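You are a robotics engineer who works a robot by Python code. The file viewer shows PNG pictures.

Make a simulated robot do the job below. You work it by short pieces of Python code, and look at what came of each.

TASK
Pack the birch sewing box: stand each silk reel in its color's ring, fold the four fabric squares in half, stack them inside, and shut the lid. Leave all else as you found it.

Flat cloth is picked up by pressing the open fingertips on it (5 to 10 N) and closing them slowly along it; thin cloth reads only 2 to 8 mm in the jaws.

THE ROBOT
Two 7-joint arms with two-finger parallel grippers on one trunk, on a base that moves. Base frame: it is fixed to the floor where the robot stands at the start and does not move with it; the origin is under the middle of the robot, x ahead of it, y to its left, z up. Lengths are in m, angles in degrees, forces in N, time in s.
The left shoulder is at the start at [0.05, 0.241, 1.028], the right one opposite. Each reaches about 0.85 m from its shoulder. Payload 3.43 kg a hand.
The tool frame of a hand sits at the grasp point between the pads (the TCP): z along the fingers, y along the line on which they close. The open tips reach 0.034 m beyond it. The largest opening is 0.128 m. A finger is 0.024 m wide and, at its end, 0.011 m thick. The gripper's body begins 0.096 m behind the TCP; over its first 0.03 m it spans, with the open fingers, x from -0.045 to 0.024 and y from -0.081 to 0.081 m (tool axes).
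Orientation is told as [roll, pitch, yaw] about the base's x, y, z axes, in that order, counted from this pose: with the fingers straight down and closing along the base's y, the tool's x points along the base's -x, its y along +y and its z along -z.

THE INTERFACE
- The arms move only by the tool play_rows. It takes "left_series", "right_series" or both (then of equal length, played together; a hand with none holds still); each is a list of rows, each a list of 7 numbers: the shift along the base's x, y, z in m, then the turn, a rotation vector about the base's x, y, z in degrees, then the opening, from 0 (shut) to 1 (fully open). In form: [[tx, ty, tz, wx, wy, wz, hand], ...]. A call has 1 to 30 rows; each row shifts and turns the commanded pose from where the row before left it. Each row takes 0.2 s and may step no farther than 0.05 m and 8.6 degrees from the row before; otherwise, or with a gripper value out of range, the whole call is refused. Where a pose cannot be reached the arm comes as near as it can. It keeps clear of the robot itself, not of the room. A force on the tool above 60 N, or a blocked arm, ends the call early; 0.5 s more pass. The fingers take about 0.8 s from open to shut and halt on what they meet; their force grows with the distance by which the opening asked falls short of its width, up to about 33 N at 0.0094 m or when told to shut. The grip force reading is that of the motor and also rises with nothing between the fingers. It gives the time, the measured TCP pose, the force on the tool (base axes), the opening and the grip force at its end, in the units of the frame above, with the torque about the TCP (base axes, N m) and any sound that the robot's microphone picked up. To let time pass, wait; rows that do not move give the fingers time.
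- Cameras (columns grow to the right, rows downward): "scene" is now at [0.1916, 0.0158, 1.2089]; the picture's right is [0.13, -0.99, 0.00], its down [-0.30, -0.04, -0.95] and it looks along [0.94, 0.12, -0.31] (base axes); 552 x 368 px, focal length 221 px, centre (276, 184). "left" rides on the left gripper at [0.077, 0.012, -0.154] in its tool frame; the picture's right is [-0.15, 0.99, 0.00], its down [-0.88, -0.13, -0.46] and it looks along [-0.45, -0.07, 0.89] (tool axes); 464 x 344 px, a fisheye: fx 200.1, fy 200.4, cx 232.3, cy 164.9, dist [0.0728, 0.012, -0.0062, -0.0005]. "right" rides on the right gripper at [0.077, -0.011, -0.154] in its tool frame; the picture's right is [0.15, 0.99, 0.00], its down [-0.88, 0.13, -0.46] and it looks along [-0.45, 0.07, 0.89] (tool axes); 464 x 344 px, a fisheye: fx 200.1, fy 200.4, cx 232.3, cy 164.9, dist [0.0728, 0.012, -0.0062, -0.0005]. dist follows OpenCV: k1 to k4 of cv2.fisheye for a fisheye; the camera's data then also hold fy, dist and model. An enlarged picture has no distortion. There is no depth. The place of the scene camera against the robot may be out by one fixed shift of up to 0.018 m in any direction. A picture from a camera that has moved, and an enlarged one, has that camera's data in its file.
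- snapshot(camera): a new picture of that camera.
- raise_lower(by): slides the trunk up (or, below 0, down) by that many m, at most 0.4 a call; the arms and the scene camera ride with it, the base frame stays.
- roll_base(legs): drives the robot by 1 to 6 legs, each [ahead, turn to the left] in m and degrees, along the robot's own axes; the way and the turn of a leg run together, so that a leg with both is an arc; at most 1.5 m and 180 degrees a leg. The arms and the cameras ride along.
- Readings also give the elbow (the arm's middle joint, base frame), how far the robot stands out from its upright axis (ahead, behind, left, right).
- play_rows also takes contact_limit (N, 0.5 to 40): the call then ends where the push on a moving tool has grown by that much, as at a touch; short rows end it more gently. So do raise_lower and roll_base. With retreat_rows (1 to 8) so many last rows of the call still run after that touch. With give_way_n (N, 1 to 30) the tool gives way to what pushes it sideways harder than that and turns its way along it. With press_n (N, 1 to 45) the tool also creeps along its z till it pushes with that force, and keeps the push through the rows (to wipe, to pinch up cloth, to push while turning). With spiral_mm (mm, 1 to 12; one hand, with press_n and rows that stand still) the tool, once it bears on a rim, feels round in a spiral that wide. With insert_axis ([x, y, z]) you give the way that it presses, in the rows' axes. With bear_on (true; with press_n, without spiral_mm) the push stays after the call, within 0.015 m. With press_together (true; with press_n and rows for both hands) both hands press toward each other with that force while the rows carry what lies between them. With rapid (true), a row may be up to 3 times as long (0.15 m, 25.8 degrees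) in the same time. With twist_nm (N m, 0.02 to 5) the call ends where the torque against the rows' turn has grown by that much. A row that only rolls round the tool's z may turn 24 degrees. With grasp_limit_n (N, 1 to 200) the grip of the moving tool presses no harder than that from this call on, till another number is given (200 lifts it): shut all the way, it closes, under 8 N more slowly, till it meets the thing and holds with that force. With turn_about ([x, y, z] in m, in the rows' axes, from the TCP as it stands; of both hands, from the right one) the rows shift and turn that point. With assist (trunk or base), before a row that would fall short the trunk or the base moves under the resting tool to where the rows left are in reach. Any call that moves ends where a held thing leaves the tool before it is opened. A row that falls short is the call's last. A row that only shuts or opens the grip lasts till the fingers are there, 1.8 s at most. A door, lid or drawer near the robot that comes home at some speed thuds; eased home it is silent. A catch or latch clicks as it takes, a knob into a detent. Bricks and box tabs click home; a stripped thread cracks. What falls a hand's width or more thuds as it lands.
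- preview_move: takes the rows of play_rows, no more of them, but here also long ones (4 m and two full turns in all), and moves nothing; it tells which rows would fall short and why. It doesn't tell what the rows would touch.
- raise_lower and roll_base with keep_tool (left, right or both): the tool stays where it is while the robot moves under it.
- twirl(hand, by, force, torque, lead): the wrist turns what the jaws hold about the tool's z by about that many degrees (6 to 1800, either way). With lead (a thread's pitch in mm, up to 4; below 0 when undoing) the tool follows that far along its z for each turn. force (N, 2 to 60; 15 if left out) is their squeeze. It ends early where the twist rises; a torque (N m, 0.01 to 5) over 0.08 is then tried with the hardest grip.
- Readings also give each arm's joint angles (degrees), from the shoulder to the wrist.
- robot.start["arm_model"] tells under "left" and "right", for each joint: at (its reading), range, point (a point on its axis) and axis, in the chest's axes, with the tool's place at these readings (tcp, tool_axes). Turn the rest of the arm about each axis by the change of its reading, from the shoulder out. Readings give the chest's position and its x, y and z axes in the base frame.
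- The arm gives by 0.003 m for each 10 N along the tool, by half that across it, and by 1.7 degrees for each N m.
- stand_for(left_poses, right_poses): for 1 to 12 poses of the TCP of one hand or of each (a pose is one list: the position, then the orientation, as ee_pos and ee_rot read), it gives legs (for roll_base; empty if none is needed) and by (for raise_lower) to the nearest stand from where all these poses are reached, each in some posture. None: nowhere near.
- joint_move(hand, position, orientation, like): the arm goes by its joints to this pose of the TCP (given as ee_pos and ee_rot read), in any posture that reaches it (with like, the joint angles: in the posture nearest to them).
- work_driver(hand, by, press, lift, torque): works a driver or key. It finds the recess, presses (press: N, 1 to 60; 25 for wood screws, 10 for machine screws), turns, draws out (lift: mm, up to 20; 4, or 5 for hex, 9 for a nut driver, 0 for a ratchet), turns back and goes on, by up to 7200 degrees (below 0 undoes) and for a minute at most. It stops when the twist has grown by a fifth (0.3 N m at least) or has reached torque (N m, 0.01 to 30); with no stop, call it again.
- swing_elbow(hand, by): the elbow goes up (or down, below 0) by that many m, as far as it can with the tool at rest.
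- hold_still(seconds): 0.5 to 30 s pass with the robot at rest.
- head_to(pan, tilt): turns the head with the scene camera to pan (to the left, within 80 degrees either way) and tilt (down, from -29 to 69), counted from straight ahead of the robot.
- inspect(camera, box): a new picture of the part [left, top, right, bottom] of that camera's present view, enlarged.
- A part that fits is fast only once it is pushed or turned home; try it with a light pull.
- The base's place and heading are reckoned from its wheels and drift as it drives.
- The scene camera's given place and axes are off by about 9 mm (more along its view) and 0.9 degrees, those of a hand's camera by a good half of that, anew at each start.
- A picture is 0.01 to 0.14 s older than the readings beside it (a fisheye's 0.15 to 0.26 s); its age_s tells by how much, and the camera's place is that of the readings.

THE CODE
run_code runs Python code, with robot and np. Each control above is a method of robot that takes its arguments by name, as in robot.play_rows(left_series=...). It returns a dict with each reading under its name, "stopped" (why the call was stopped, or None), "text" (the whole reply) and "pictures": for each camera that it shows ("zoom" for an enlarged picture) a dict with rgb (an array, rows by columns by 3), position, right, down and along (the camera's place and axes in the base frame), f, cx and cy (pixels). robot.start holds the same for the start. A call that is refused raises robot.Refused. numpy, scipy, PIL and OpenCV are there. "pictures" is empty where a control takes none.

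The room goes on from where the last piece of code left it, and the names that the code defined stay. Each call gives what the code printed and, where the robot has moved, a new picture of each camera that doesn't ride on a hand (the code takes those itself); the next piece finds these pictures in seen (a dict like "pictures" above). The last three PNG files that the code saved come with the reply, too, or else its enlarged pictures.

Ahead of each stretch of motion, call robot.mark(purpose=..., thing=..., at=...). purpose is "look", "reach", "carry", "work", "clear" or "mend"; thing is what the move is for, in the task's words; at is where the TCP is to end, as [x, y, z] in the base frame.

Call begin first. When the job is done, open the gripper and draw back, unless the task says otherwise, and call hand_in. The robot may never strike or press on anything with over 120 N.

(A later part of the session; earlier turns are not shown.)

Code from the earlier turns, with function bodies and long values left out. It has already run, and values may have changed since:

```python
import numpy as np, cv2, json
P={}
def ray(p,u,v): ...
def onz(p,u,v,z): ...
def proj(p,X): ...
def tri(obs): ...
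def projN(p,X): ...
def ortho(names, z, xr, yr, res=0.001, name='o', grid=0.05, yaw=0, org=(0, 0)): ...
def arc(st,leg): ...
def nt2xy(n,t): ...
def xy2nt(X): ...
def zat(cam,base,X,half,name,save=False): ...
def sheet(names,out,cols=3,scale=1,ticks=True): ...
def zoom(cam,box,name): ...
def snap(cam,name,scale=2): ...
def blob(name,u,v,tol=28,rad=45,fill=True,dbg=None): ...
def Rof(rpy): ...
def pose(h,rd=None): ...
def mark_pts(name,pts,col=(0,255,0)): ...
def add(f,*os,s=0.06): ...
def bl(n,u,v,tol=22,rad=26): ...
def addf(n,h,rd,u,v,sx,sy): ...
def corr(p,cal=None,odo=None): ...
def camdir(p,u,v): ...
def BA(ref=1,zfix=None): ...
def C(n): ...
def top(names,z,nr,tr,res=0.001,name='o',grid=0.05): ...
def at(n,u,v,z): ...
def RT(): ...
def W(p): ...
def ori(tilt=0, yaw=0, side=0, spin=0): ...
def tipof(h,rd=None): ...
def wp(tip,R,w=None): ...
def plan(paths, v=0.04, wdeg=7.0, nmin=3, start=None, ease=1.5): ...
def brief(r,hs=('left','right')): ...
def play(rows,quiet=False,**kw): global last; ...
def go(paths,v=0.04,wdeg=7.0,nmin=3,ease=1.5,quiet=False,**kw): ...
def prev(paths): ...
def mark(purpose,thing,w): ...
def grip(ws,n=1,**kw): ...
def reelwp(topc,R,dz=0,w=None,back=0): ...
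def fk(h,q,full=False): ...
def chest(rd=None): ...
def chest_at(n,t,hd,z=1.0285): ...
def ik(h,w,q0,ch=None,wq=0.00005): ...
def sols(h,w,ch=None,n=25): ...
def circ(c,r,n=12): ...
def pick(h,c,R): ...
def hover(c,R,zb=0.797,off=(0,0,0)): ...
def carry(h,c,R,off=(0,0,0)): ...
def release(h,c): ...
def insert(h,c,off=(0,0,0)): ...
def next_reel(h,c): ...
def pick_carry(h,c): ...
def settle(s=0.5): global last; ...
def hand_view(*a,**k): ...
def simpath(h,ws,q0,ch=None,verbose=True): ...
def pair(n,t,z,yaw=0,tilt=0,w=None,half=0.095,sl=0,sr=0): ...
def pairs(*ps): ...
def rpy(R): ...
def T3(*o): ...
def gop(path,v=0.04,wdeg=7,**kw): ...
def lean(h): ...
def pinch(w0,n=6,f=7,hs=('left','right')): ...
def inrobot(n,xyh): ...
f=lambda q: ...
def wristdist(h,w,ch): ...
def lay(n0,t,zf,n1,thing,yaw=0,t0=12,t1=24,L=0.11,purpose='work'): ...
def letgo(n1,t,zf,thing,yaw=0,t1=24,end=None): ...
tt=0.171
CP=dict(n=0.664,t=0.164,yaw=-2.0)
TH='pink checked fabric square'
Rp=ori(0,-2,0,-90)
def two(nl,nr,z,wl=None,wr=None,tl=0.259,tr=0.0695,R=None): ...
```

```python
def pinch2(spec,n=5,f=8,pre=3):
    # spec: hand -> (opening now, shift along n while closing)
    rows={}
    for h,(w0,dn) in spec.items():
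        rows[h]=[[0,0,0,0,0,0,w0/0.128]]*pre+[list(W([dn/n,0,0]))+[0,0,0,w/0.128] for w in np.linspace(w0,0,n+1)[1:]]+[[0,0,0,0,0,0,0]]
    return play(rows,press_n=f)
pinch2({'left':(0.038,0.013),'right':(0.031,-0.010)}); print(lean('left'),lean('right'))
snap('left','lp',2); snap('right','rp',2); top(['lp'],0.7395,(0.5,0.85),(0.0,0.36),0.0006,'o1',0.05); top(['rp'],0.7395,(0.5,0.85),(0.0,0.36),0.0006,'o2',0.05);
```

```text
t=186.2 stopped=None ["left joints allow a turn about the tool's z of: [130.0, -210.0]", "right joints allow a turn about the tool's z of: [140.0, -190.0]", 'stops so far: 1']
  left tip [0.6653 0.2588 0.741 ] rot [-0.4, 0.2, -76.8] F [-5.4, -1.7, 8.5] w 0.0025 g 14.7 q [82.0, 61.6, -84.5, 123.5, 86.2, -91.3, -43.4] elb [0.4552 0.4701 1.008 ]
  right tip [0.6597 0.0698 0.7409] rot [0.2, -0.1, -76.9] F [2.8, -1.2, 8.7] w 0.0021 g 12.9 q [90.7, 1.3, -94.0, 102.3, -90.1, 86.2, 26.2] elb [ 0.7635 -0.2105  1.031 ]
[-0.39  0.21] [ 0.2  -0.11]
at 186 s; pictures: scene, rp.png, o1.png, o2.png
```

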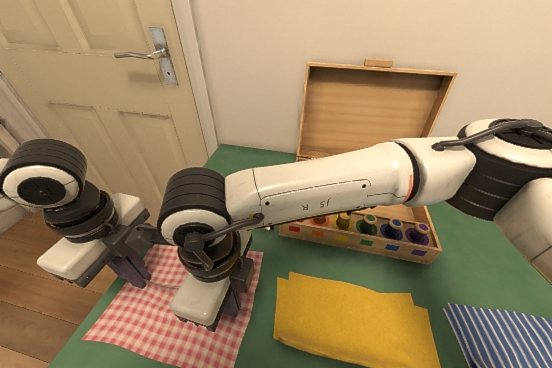

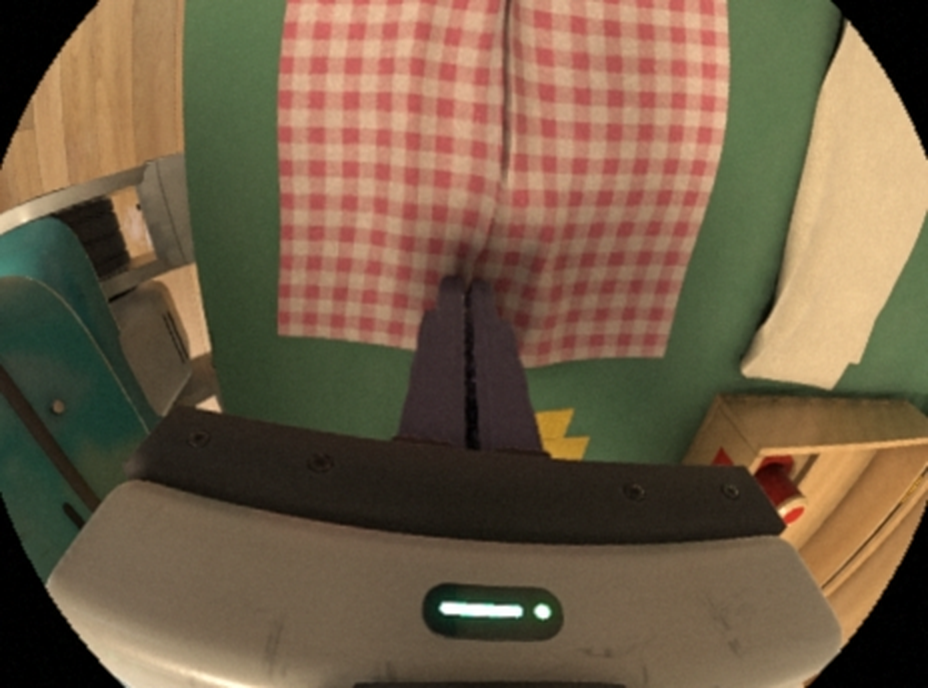

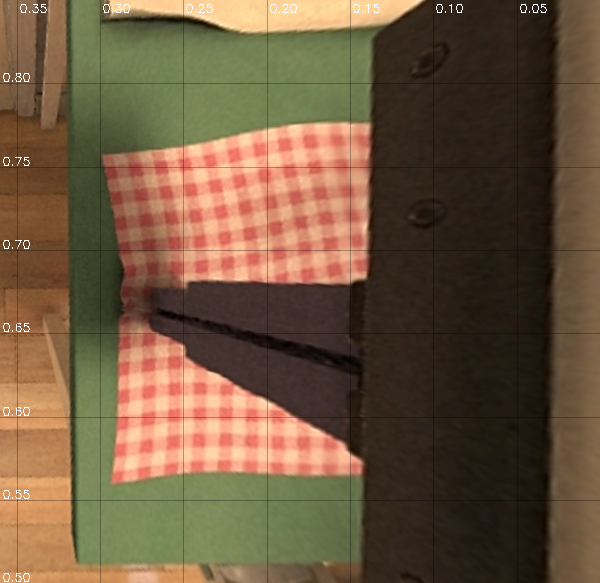

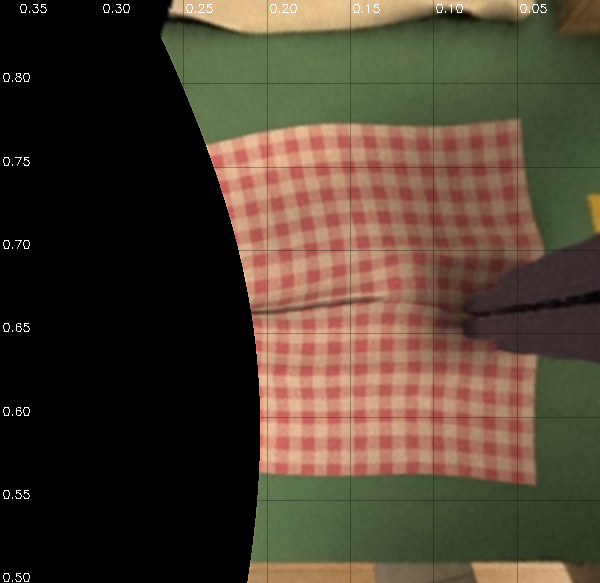

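```python
tt=0.164
mark('work',TH,pair(0.69,tt,0.751,tilt=22)['right'])
gop(pairs(pair(0.675,tt,0.795,yaw=-1.5),pair(0.735,tt,0.855,yaw=-0.5,tilt=5),pair(0.808,tt,0.886,tilt=11)),v=0.024)
zoom('scene',[100,130,340,290],'sp0')
lay(0.80,tt,0.739,0.688,TH,L=0.115,t1=22)
letgo(0.688,tt,0.739,TH,t1=22,end=pair(0.70,0.168,0.815,0,3,w=0.04))
settle(); snap('left','lp',2); snap('right','rp',2); top(['lp'],0.7405,(0.62,1.0),(0.0,0.36),0.0006,'o1',0.05); top(['rp'],0.7405,(0.62,1.0),(0.0,0.36),0.0006,'o2',0.05);
```

```text
t=188.8 stopped=None ["left joints allow a turn about the tool's z of: [120.0, -220.0]", "right joints allow a turn about the tool's z of: [170.0, -170.0]", 'stops so far: 1']
  left tip [0.8108 0.2595 0.8832] rot [11.0, -0.1, -74.8] F [-0.3, 0.4, 0.0] w 0.0025 g 14.7 q [96.0, 45.8, -76.2, 98.2, 89.8, -98.8, -50.8] elb [0.5299 0.4322 1.057 ]
  right tip [0.8076 0.0685 0.8815] rot [10.7, -0.4, -74.9] F [-1.3, 1.5, -0.1] w 0.0021 g 13.0 q [104.6, 4.2, -86.1, 83.5, -86.8, 97.5, 2.4] elb [ 0.7569 -0.2274  1.108 ]
t=191.9 stopped=None ["left joints allow a turn about the tool's z of: [140.0, -210.0]", "right joints allow a turn about the tool's z of: [140.0, -210.0]", 'stops so far: 1']
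  left tip [0.6875 0.2588 0.7505] rot [22.1, -0.3, -74.6] F [-1.6, -1.2, 0.5] w 0.0025 g 15.4 q [76.4, 74.4, -82.9, 139.9, 65.3, -75.5, -35.0] elb [0.3866 0.4846 1.009 ]
  right tip [0.6878 0.0686 0.7511] rot [22.0, 0.0, -74.6] F [-1.0, 0.4, -1.1] w 0.0021 g 12.8 q [96.6, -5.4, -99.7, 110.0, -104.6, 91.9, 39.0] elb [ 0.7499 -0.1768  1.062 ]
t=194.9 stopped=None ["left joints allow a turn about the tool's z of: [120.0, -210.0]", "right joints allow a turn about the tool's z of: [150.0, -190.0]", 'stops so far: 1']
  left tip [0.6997 0.2633 0.8161] rot [2.7, 0.2, -75.2] F [-0.8, -1.0, 0.2] w 0.0395 g 0.0 q [89.1, 58.6, -78.1, 118.3, 92.8, -98.3, -43.7] elb [0.4713 0.4647 1.032 ]
  right tip [0.6995 0.0731 0.8152] rot [3.0, 0.0, -75.1] F [-1.0, 0.0, 0.3] w 0.0395 g 0.1 q [96.2, 2.4, -86.1, 97.8, -86.1, 94.2, 19.0] elb [ 0.7629 -0.2166  1.066 ]
at 195 s; pictures: scene, rp.png, o1.png, o2.png
```

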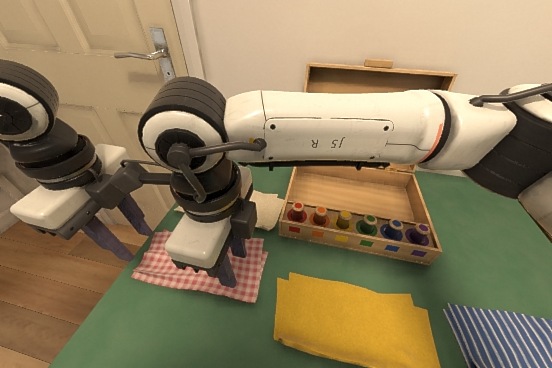

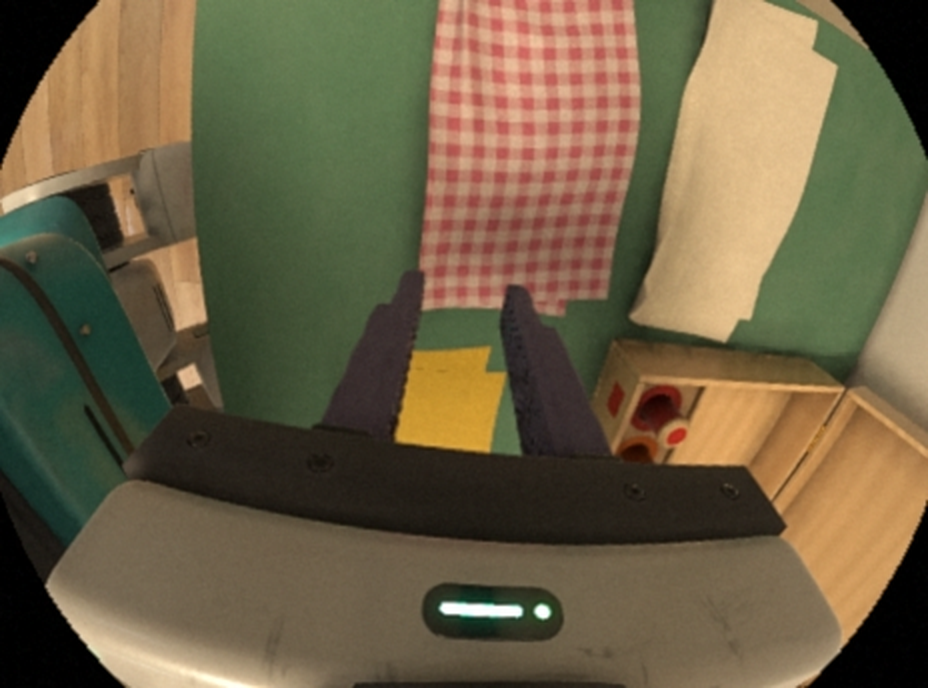

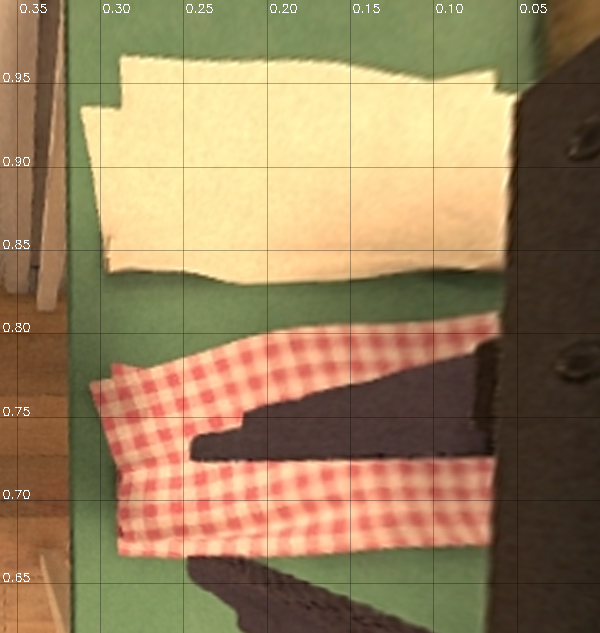

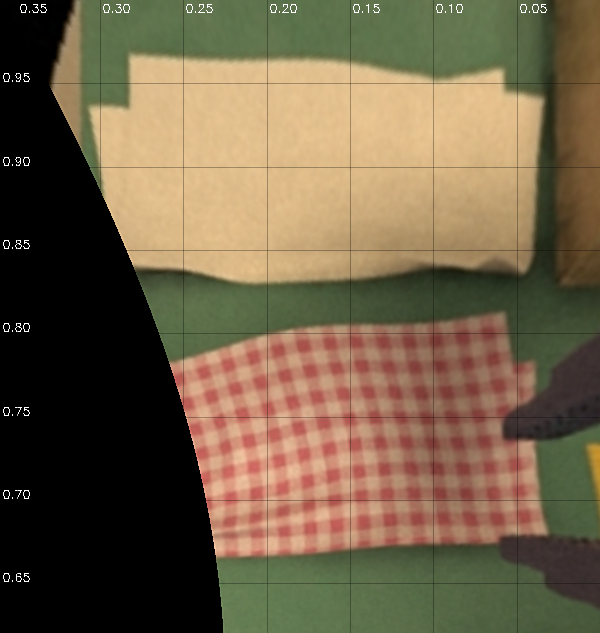

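```python
zoom('scene',[270,170,450,290],'sb'); zoom('right',[280,150,464,300],'rb')
for n in ('sC','s1','l1','l1box'): pass
P['sC']['cam']='scene'
print('lid TL',T3(('s1',216,54),('sC',133,41)),'lid TR',T3(('s1',338,56),('sC',364,36)),'tab',T3(('s1',277,50),('sC',249,32)))
top(['sb'],0.7915,(0.80,1.1),(-0.33,0.06),0.0005,'o1',0.02); 
```

```text
lid TL (array([1.136 , 0.0254, 1.0272]), [0.0002, 0.0002]) lid TR (array([ 1.0143, -0.2704,  1.0525]), [0.0006, 0.0006]) tab (array([ 1.1403, -0.1368,  1.0368]), [0.0004, 0.0004])
at 195 s; pictures: sb.png, rb.png, o1.png
```

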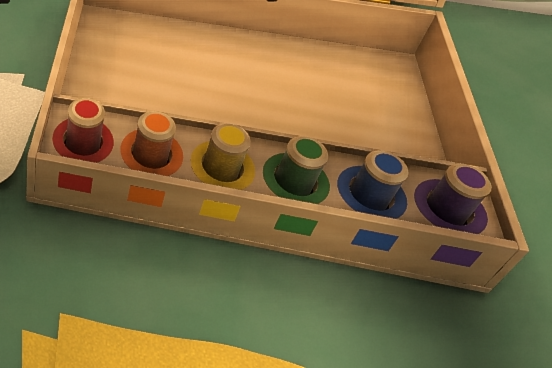

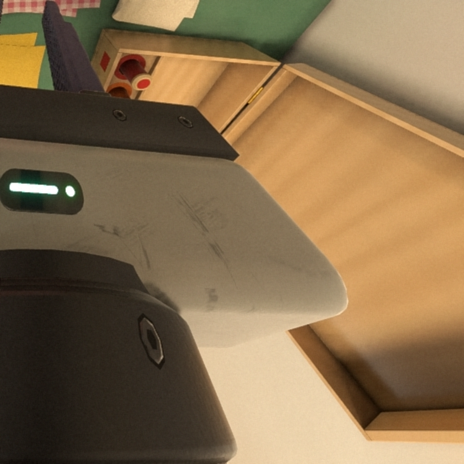

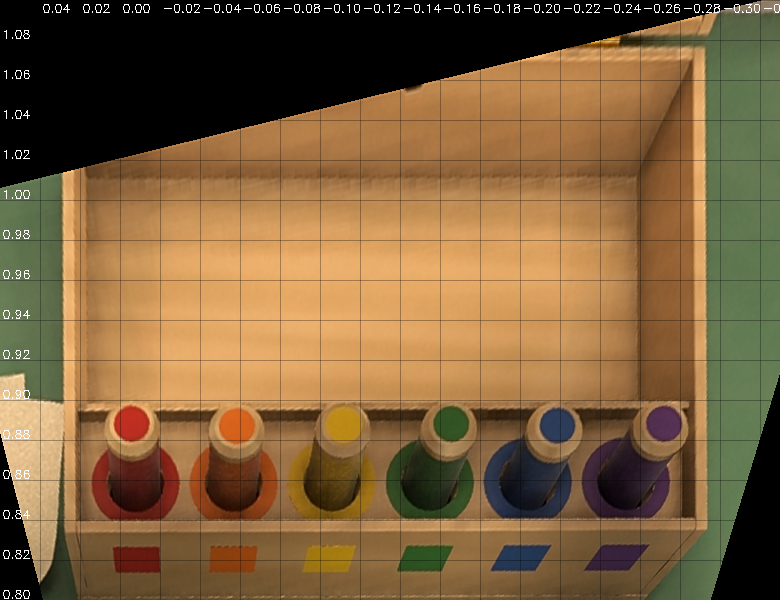

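```python
TH='cream fabric square'
def duo(nl,nr,z,wl=None,wr=None,tl=0.266,tr=0.076,al=0,ar=0,yaw=0,zr=None): 
    return {'left':wp([nl,tl,z],ori(al,yaw,0,-90),wl),'right':wp([nr,tr,z if zr is None else zr],ori(ar,yaw,0,-90),wr)}
mark('reach',TH,duo(0.85,0.843,0.743)['left'])
gop(pairs(duo(0.82,0.815,0.80,0.032,0.028),duo(0.849,0.843,0.768,0.032,0.028,al=0,ar=1.5)))
settle(); zoom('left',[170,90,290,210],'lz'); zoom('right',[170,70,290,190],'rz'); zoom('scene',[160,170,300,250],'sz')
```

```text
t=197.0 stopped=None ["left joints allow a turn about the tool's z of: [110.0, -230.0]", "right joints allow a turn about the tool's z of: [180.0, -160.0]", 'stops so far: 1']
  left tip [0.8494 0.2665 0.7676] rot [0.0, 0.0, -74.7] F [-0.7, 0.2, 1.0] w 0.0325 g 0.0 q [87.3, 34.8, -83.8, 76.9, 86.8, -94.0, -61.1] elb [0.5773 0.3934 1.017 ]
  right tip [0.8432 0.0759 0.7679] rot [1.2, 0.0, -74.6] F [0.0, 0.8, 0.6] w 0.0287 g 0.1 q [91.1, 2.3, -89.8, 69.1, -90.2, 90.5, -10.4] elb [ 0.7651 -0.2162  1.034 ]
at 197 s; pictures: scene, lz.png, rz.png, sz.png
```

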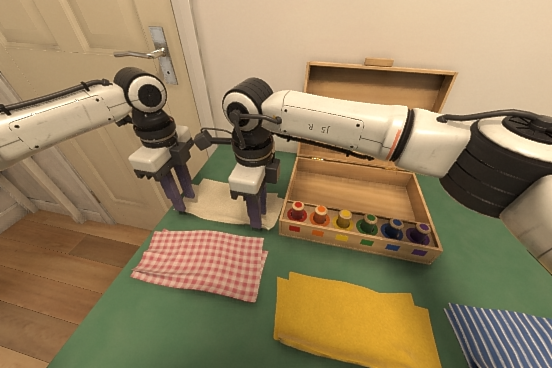

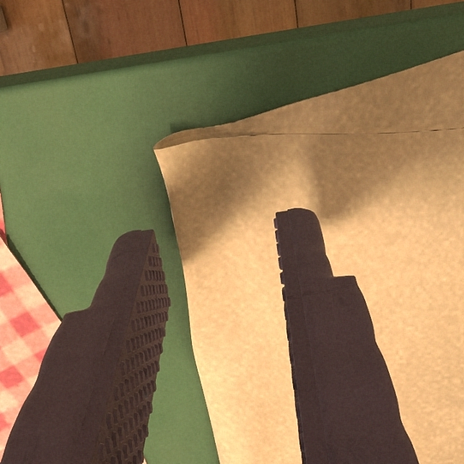

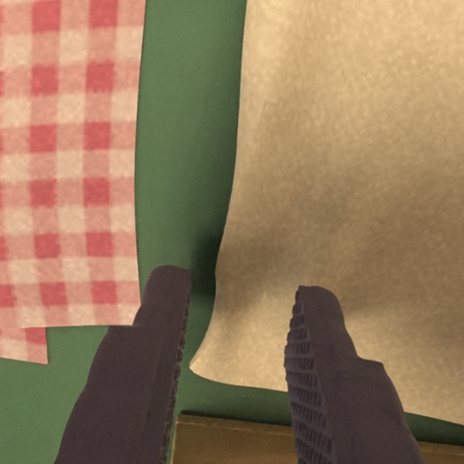

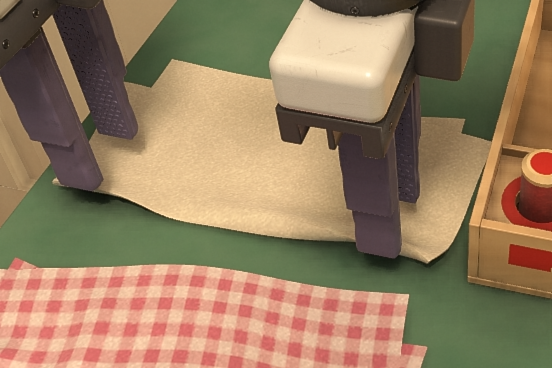

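```python
print(at('lz',168,200,.747),at('lz',178,250,.747),at('rz',217,290,.747),at('rz',228,215,.747))
print(T3(('lz',154,149),('sz',52,182)),T3(('rz',189,368),('sz',430,262)))
```

```text
[0.8352 0.2785 0.747 ] [0.8352 0.262  0.747 ] [0.8371 0.0753 0.747 ] [0.8371 0.0988 0.747 ]
(array([0.8354, 0.2953, 0.7518]), [0.0007, 0.0007]) (array([0.832 , 0.0498, 0.7525]), [0.0004, 0.0004])
at 197 s; pictures: none, as the robot has not moved
```

```python
gop(pairs(duo(0.849,0.8425,0.7445,0.032,0.028,al=0,ar=1.5)),v=0.012,quiet=True)
pinch2({'left':(0.032,-0.012),'right':(0.028,0.011)},f=7); print(lean('left'),lean('right'))
zoom('left',[170,90,330,210],'lz'); snap('left','lp',2); snap('right','rp',2); top(['lp'],0.7405,(0.78,1.0),(0.0,0.36),0.0006,'o1',0.05); top(['rp'],0.7405,(0.78,1.0),(0.0,0.36),0.0006,'o2',0.05); zoom('scene',[160,170,300,250],'sz')
```

```text
t=200.6 stopped=None ["left joints allow a turn about the tool's z of: [110.0, -230.0]", "right joints allow a turn about the tool's z of: [180.0, -160.0]", 'stops so far: 1']
  left tip [0.8393 0.2653 0.7412] rot [0.7, -0.2, -74.8] F [3.9, 1.2, 7.8] w 0.0023 g 11.3 q [84.1, 37.0, -83.9, 80.9, 84.8, -91.0, -59.6] elb [0.568  0.4011 1.003 ]
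  right tip [0.8506 0.0773 0.7413] rot [1.2, 0.2, -74.9] F [-4.2, -0.5, 6.6] w 0.0061 g 4.0 q [88.6, 1.7, -91.3, 66.6, -91.8, 87.9, -11.8] elb [ 0.7639 -0.2127  1.02  ]
[ 0.7 -0.2] [1.2 0.2]
at 201 s; pictures: scene, o1.png, o2.png, sz.png
```

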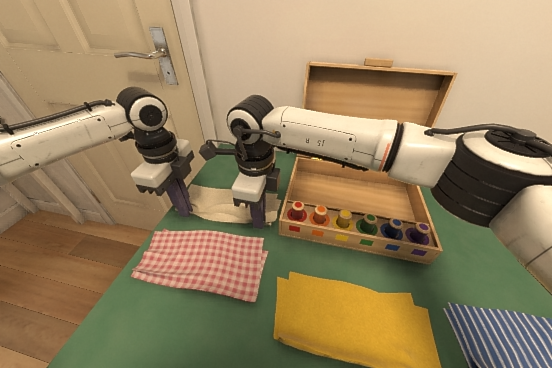

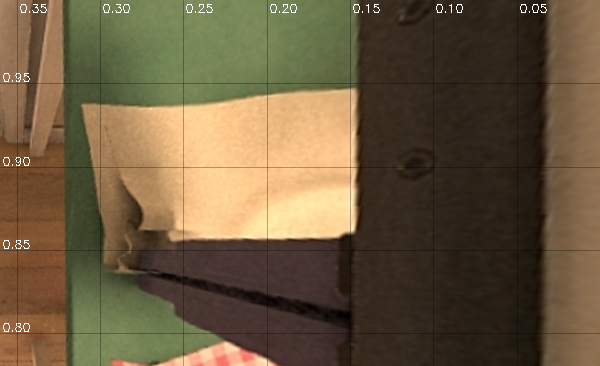

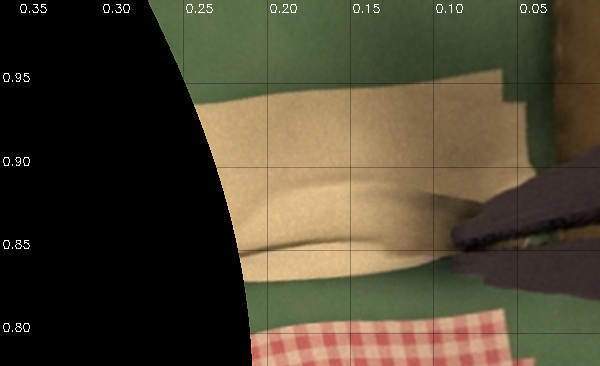

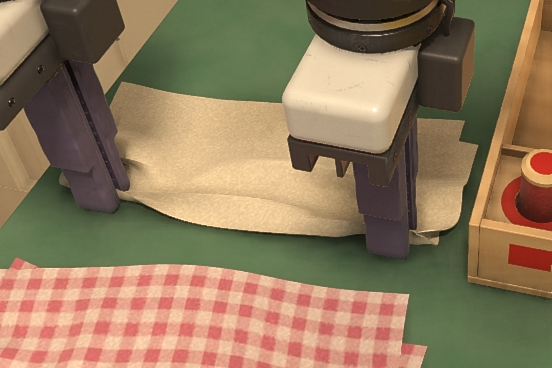

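```python
zoom('left',[190,90,320,200],'lz'); zoom('right',[190,100,290,200],'rz'); zoom('scene',[240,205,290,240],'sz')
```

```text
at 201 s; pictures: lz.png, rz.png, sz.png
```

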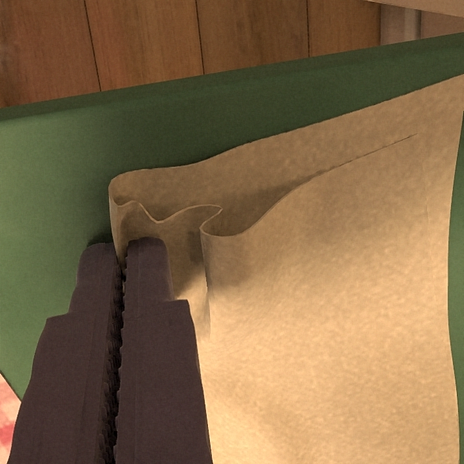

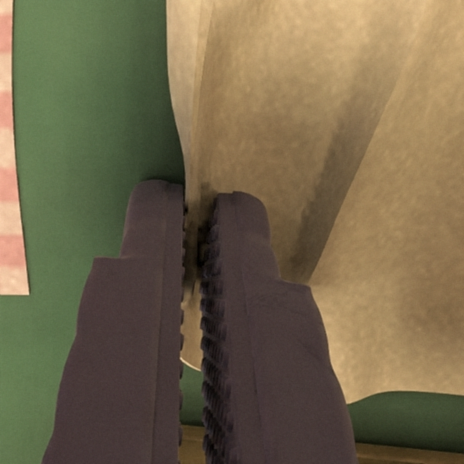

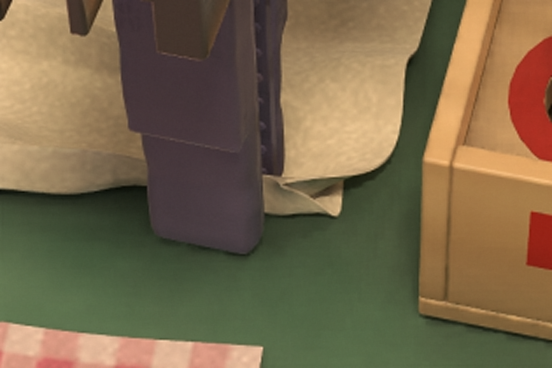

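```python
mark('carry',TH,pair(0.945,-0.132,0.757,tilt=18)['right'])
gop(pairs(duo(0.843,0.851,0.75,0,0,al=0.5,ar=1),duo(0.855,0.858,0.785,0,0,tl=0.265,tr=0.077,al=2,ar=2)),v=0.012)
settle(); zoom('left',[190,90,320,200],'lz'); zoom('right',[190,100,290,200],'rz'); zoom('scene',[160,160,300,250],'sz')
```

```text
t=202.1 stopped=None ["left joints allow a turn about the tool's z of: [110.0, -230.0]", "right joints allow a turn about the tool's z of: [180.0, -150.0]", 'stops so far: 1']
  left tip [0.8523 0.2655 0.7807] rot [1.3, 0.4, -74.7] F [0.6, -0.2, 0.3] w 0.0023 g 11.4 q [87.7, 35.0, -82.1, 78.0, 85.8, -95.1, -60.4] elb [0.5764 0.3937 1.02  ]
  right tip [0.8607 0.0758 0.7819] rot [2.3, 0.0, -75.1] F [-0.7, 0.5, -0.9] w 0.0021 g 33.1 q [92.6, 1.6, -89.3, 65.6, -90.2, 91.2, -12.6] elb [ 0.7642 -0.2118  1.042 ]
at 203 s; pictures: scene, lz.png, rz.png, sz.png
```

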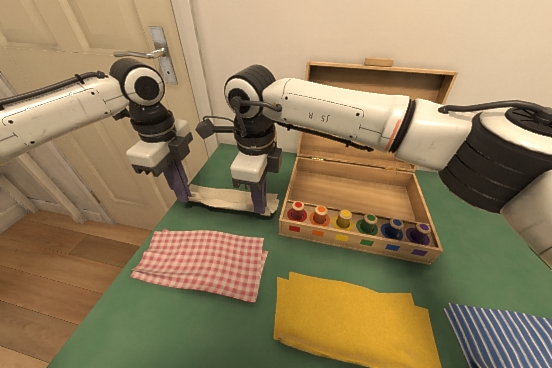

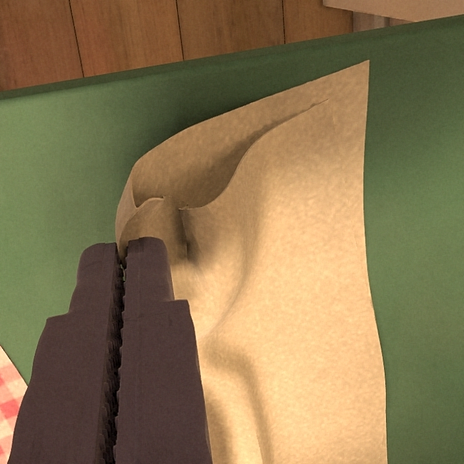

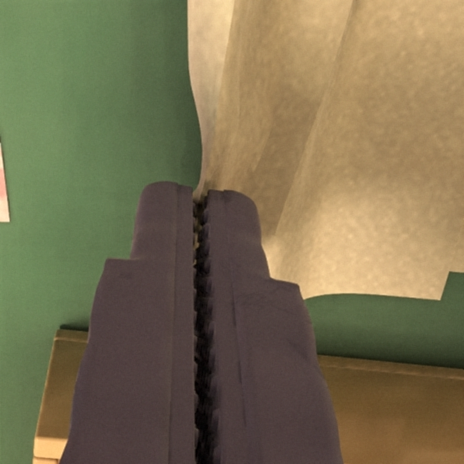

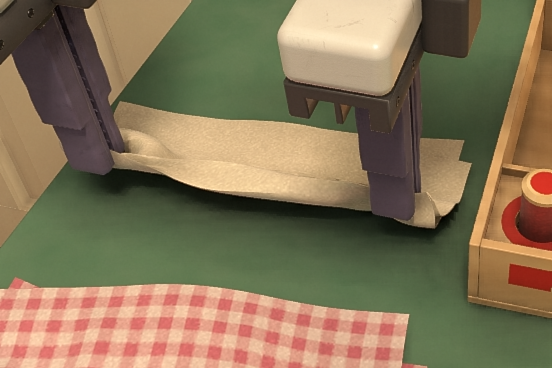

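```python
KW=dict(half=0.0948)
gop(pairs(pair(0.90,0.171,0.85,tilt=8,**KW),pair(0.95,0.165,0.935,tilt=18,**KW)),v=0.028)
settle(); zoom('scene',[150,70,330,210],'sz'); snap('left','lp',2); snap('right','rp',2)
for sl in (0,-6):
    prev(pairs(pair(1.0,-0.132,0.935,tilt=27,sl=sl),pair(1.055,-0.132,0.88,tilt=33,sl=sl),pair(1.03,-0.132,0.845,tilt=30,sl=sl),pair(0.945,-0.132,0.757,tilt=18,sl=sl)))
```

```text
t=204.9 stopped=None ["left joints allow a turn about the tool's z of: [100.0, -240.0]", "right joints allow a turn about the tool's z of: [200.0, -140.0]", 'stops so far: 1']
  left tip [0.9505 0.2604 0.9352] rot [18.2, 0.0, -74.9] F [-1.2, 0.1, -0.6] w 0.0023 g 10.9 q [99.6, 26.3, -75.3, 62.7, 81.8, -94.0, -67.5] elb [0.6018 0.3577 1.086 ]
  right tip [0.9501 0.071  0.9348] rot [18.1, -0.4, -74.6] F [-1.0, 0.6, -0.6] w 0.0021 g 32.8 q [107.4, -2.5, -87.8, 51.9, -94.1, 95.2, -23.7] elb [ 0.7432 -0.1936  1.126 ]
left hand would fall short: row 2 (row 2: the arm would meet the robot's body; short by 0.006 m and 0.0 degrees; another posture of the arm reaches the last pose; with assist the robot looks for a place from which the rows are in reach)
every row is in reach
at 206 s; pictures: scene, sz.png, lp.png, rp.png
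```

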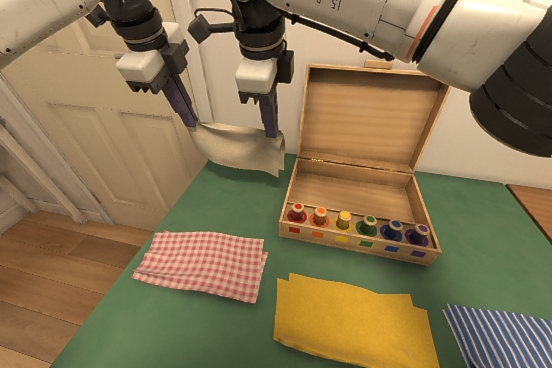

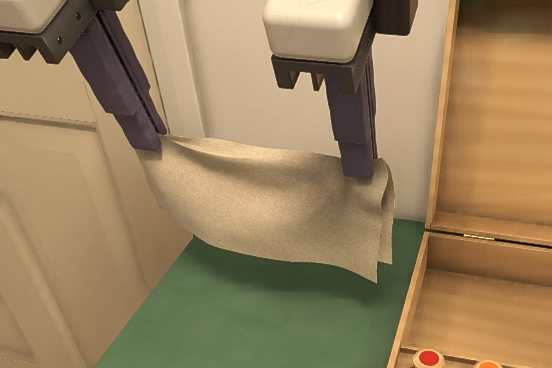

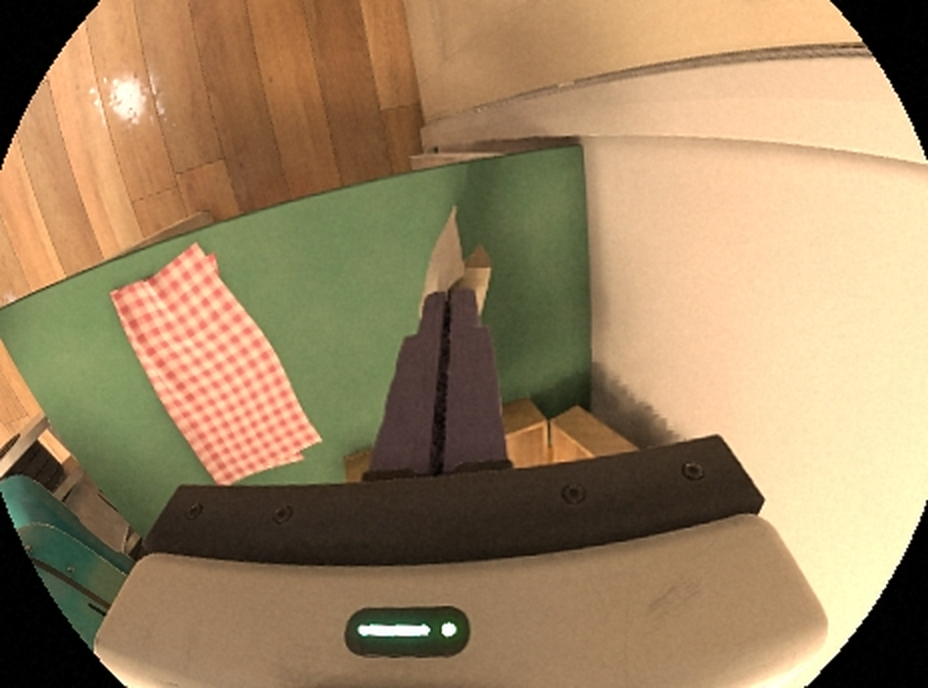

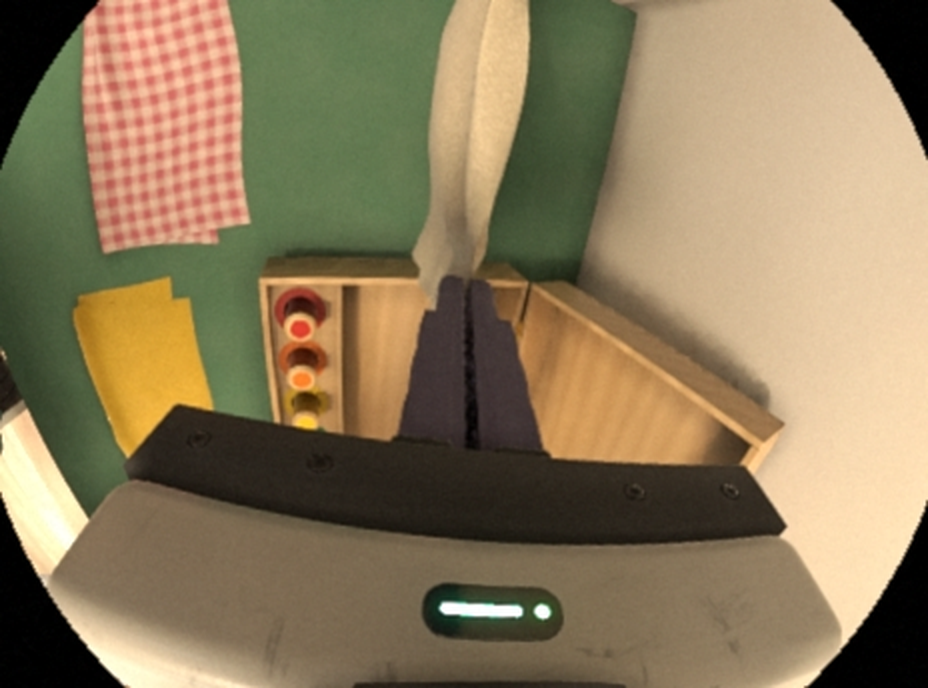

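```python
KW=dict(half=0.0948,sl=-6); TB=-0.134
gop(pairs(pair(0.975,0.03,0.94,tilt=23,half=0.0948,sl=-3),pair(1.005,-0.12,0.933,tilt=27,**KW),pair(1.038,TB,0.885,tilt=32,**KW)),v=0.03)
settle(); snap('scene','sf',2); snap('left','lp',2); snap('right','rp',2)
```

```text
t=209.3 stopped=None ["left joints allow a turn about the tool's z of: [130.0, -220.0]", "right joints allow a turn about the tool's z of: [210.0, -140.0]", 'stops so far: 1']
  left tip [ 1.0374 -0.0395  0.8845] rot [31.9, -6.2, -75.1] F [-0.9, -0.2, 0.3] w 0.0023 g 10.7 q [94.9, -10.2, -79.9, 45.5, 69.4, -72.6, -44.5] elb [0.6643 0.1718 1.061 ]
  right tip [ 1.0383 -0.2296  0.8843] rot [31.9, 0.0, -74.6] F [-1.2, -0.1, 0.4] w 0.0021 g 33.2 q [100.7, 51.0, -90.1, 94.5, -109.4, 80.1, -32.6] elb [ 0.7173 -0.4684  1.071 ]
at 210 s; pictures: scene, sf.png, lp.png, rp.png
```

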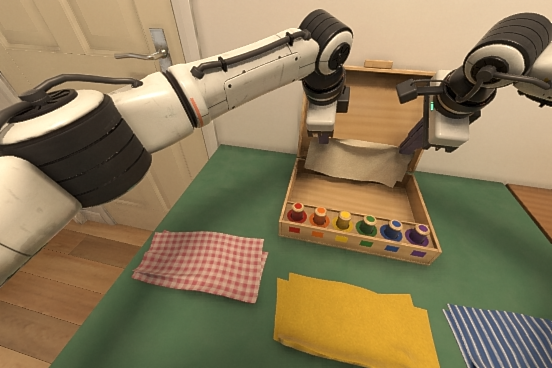

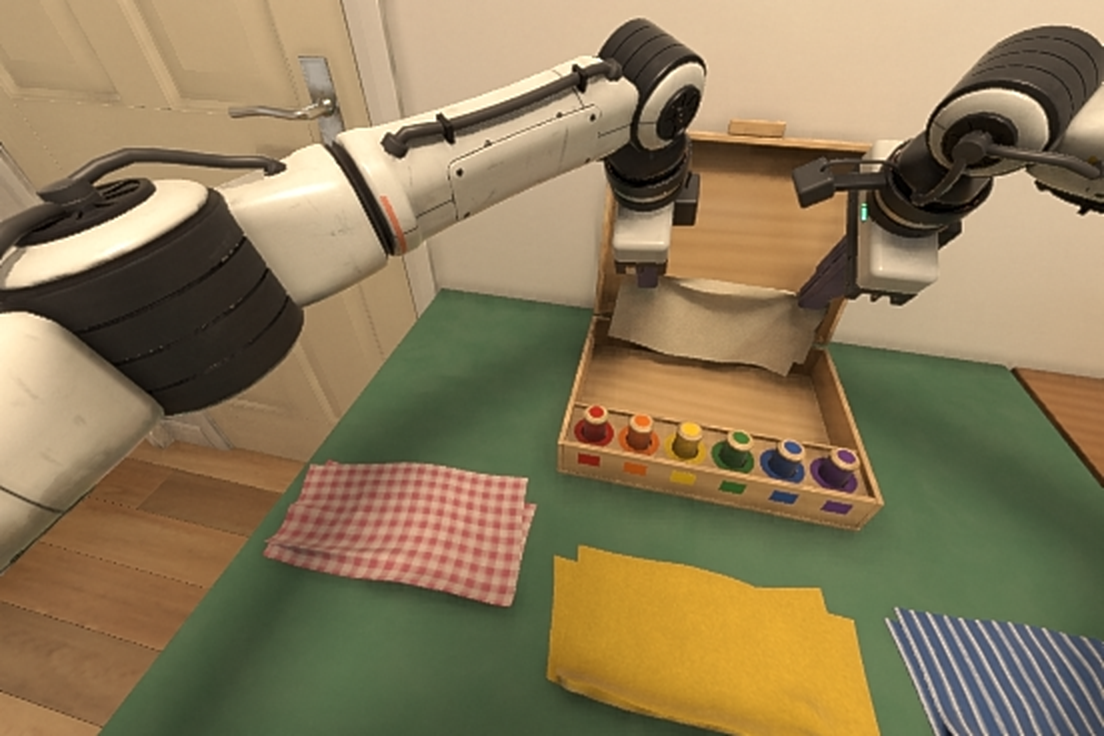

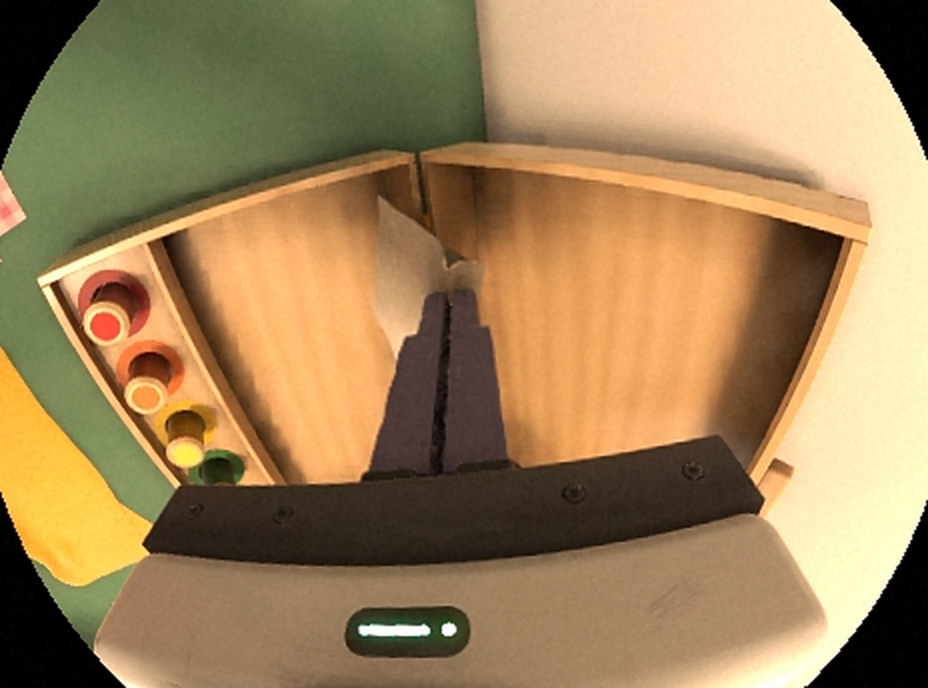

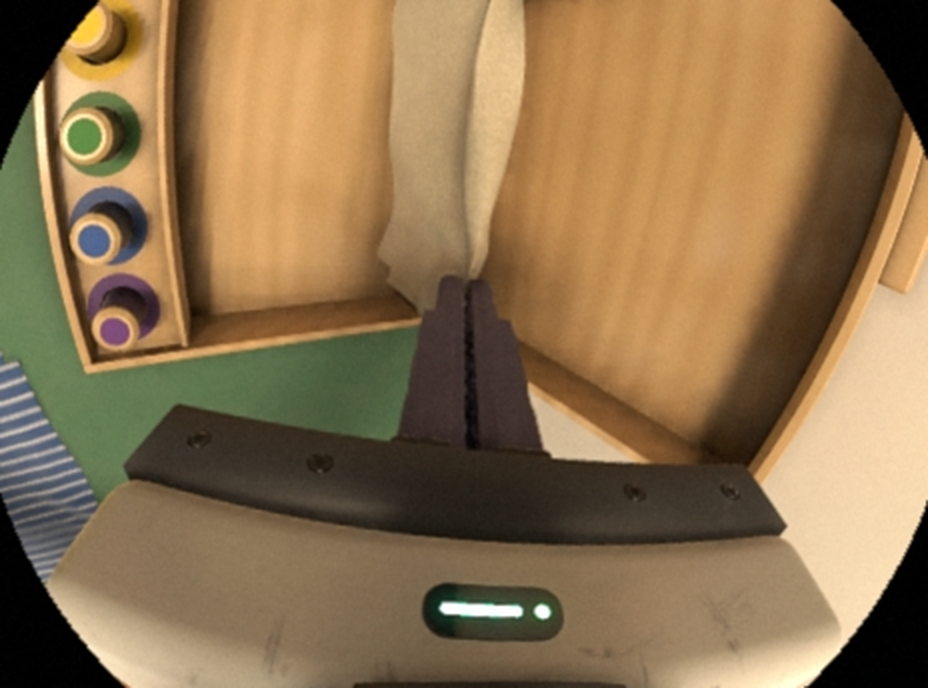

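```python
print(T3(('lp',189,97.5),('sf',304,167.5)),T3(('rp',189,126),('sf',391.5,188)),T3(('rp',194,139),('sf',403,181)))
```

```text
(array([1.0451, 0.0027, 0.7826]), [0.0011, 0.0011]) (array([ 1.041 , -0.2422,  0.761 ]), [0.0015, 0.0015]) (array([ 1.0366, -0.2547,  0.7933]), [0.0024, 0.0024])
at 210 s; pictures: none, as the robot has not moved
```

```python
TB=-0.138
def laybox(zf,n0=1.038,n1=0.94,L=0.11,t0=32,t1=17,yaw=0):
    k=lambda a: t0+(t1-t0)*a
    path=pairs(pair(n0-0.002,TB,zf+L+0.008,yaw,k(0),**KW),pair(n0-0.024,TB,zf+L-0.017,yaw,k(.2),**KW),pair(n1+0.048,TB,zf+0.054,yaw,k(.5),**KW),pair(n1+0.018,TB,zf+0.024,yaw,k(.85),**KW),pair(n1,TB,zf+0.013,yaw,k(1),**KW))
    return gop(path,v=0.016)
laybox(0.745)
settle(); zoom('scene',[270,120,450,260],'sz'); snap('left','lp',2); snap('right','rp',2)
```

```text
t=213.1 stopped=None ["left joints allow a turn about the tool's z of: [130.0, -220.0]", "right joints allow a turn about the tool's z of: [200.0, -150.0]", 'stops so far: 1']
  left tip [ 0.9402 -0.0431  0.7577] rot [16.9, -5.6, -74.4] F [-0.2, 0.7, -0.9] w 0.0023 g 11.4 q [84.0, -3.8, -84.0, 62.1, 71.5, -78.2, -35.6] elb [0.6623 0.2066 1.003 ]
  right tip [ 0.9403 -0.2329  0.7586] rot [17.1, 0.2, -75.1] F [-0.1, 1.8, 1.2] w 0.0021 g 32.9 q [91.0, 56.0, -94.3, 105.4, -105.8, 78.7, -25.2] elb [ 0.7052 -0.49    1.035 ]
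at 214 s; pictures: scene, sz.png, lp.png, rp.png
```

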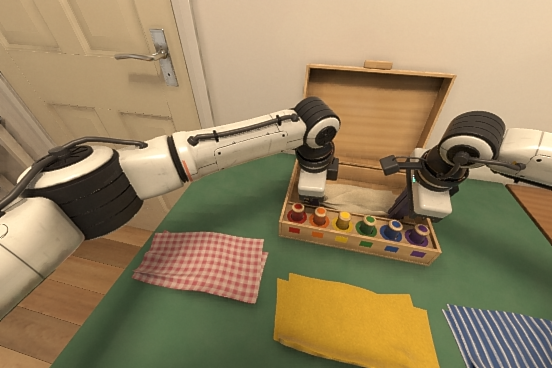

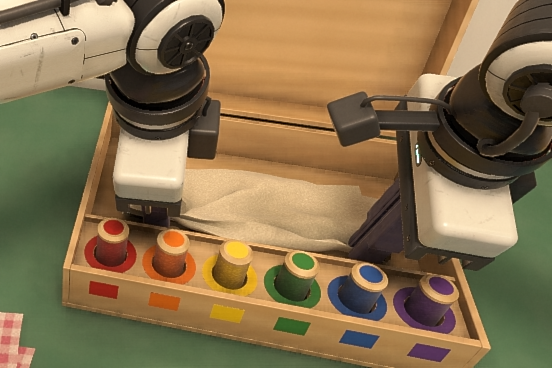

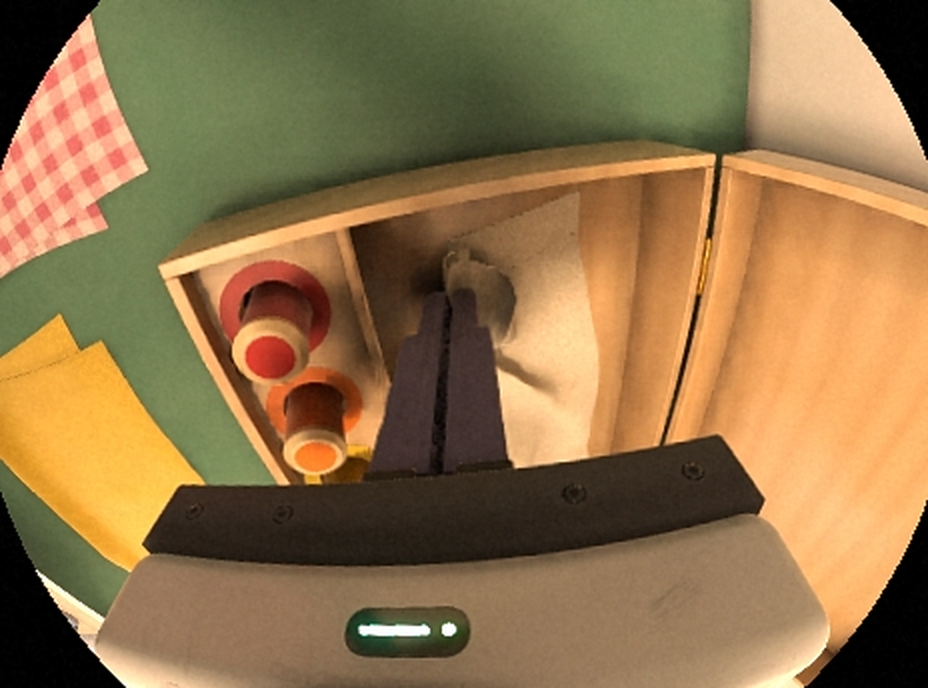

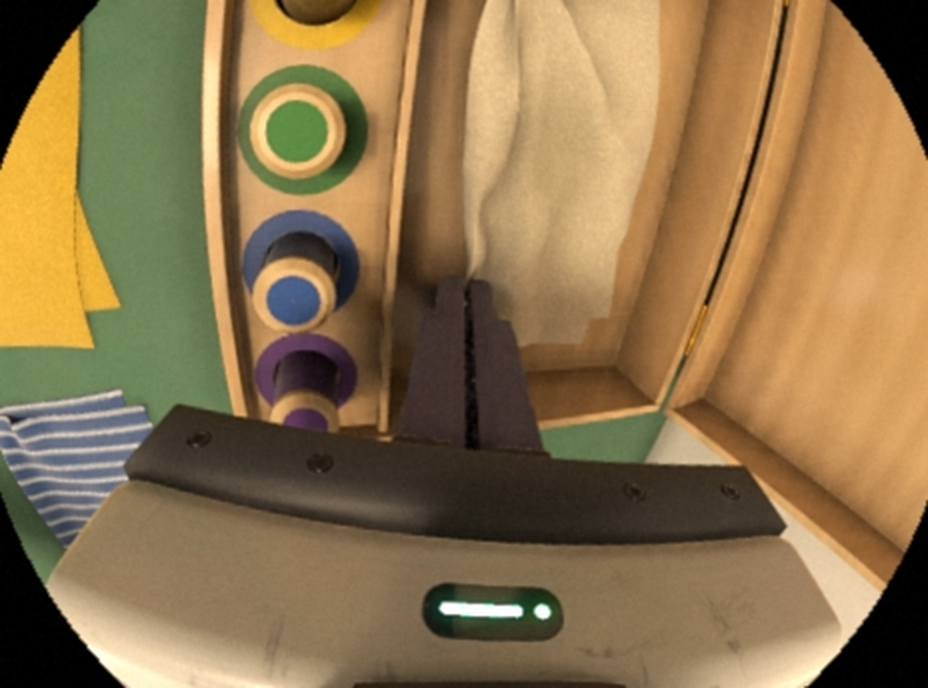

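```python
zoom('left',[200,90,320,210],'lz0')
mark('clear',TH,pair(0.93,TB,0.85,tilt=10,**KW)['right'])
gop(pairs(pair(0.94,TB,0.760,tilt=16,w=0.016,**KW)),nmin=3,quiet=True)
gop(pairs(pair(0.931,TB,0.764,tilt=12,w=0.016,**KW),pair(0.928,TB,0.79,tilt=11,w=0.02,**KW),pair(0.925,TB+0.005,0.85,tilt=12,w=0.028,**KW)),v=0.02)
settle(); zoom('scene',[280,150,440,257],'sz'); zoom('left',[170,70,330,230],'lz'); zoom('right',[190,10,350,170],'rz')
```

```text
t=216.4 stopped=None ["left joints allow a turn about the tool's z of: [130.0, -210.0]", "right joints allow a turn about the tool's z of: [200.0, -140.0]", 'stops so far: 1']
  left tip [ 0.9254 -0.0384  0.8507] rot [11.7, -5.8, -75.1] F [-0.9, -0.3, -0.7] w 0.0272 g 0.0 q [93.2, -5.4, -77.7, 57.0, 81.0, -89.8, -40.9] elb [0.6644 0.1988 1.054 ]
  right tip [ 0.9251 -0.2273  0.8503] rot [11.6, 0.2, -74.9] F [-0.9, -0.1, -0.3] w 0.0268 g 0.1 q [101.5, 53.2, -90.2, 100.7, -91.5, 91.7, -29.6] elb [ 0.7103 -0.479   1.073 ]
at 217 s; pictures: scene, sz.png, lz.png, rz.png
```

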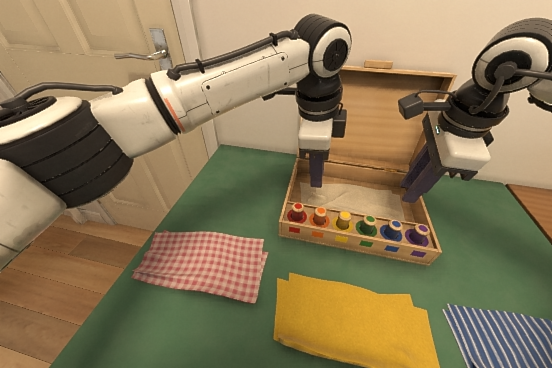

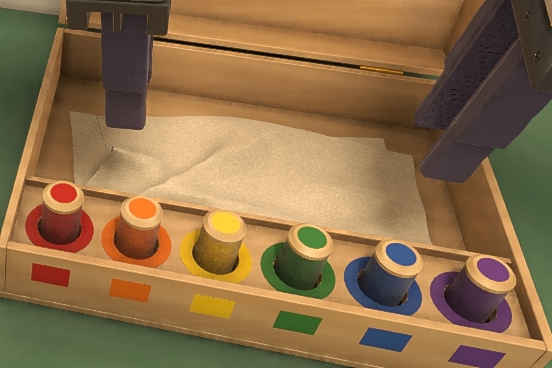

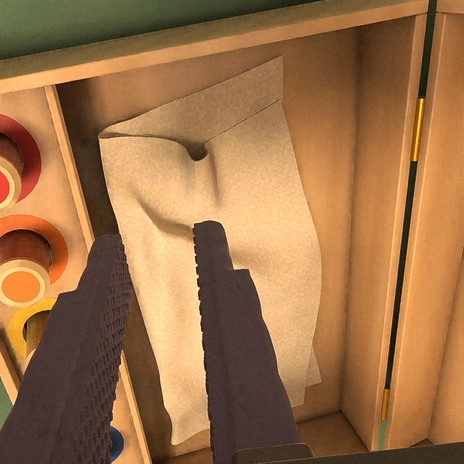

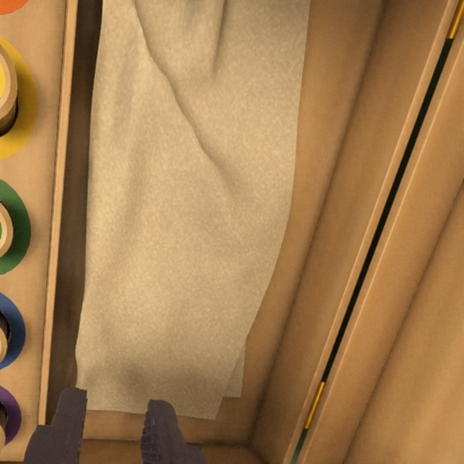

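```python
top(['lz'],0.747,(0.88,1.09),(-0.31,0.04),0.0005,'o1',0.02); top(['sz'],0.747,(0.88,1.09),(-0.31,0.04),0.0005,'o2',0.02)
print('L',at('lz',282,56,.746),at('lz',281,100,.748),at('lz',100,136,.75),'R',at('rz',242,397,.746),at('rz',216,419,.748))
zoom('scene',[110,210,290,330],'sp'); top(['sp'],0.743,(0.62,0.85),(0.0,0.36),0.0005,'o3',0.02);
```

```text
L [1.0187 0.0054 0.746 ] [ 1.0169 -0.0169  0.748 ] [ 0.9149 -0.0168  0.75  ] R [ 1.0488 -0.2479  0.746 ] [ 1.0315 -0.2661  0.748 ]
at 217 s; pictures: o2.png, sp.png, o3.png
```

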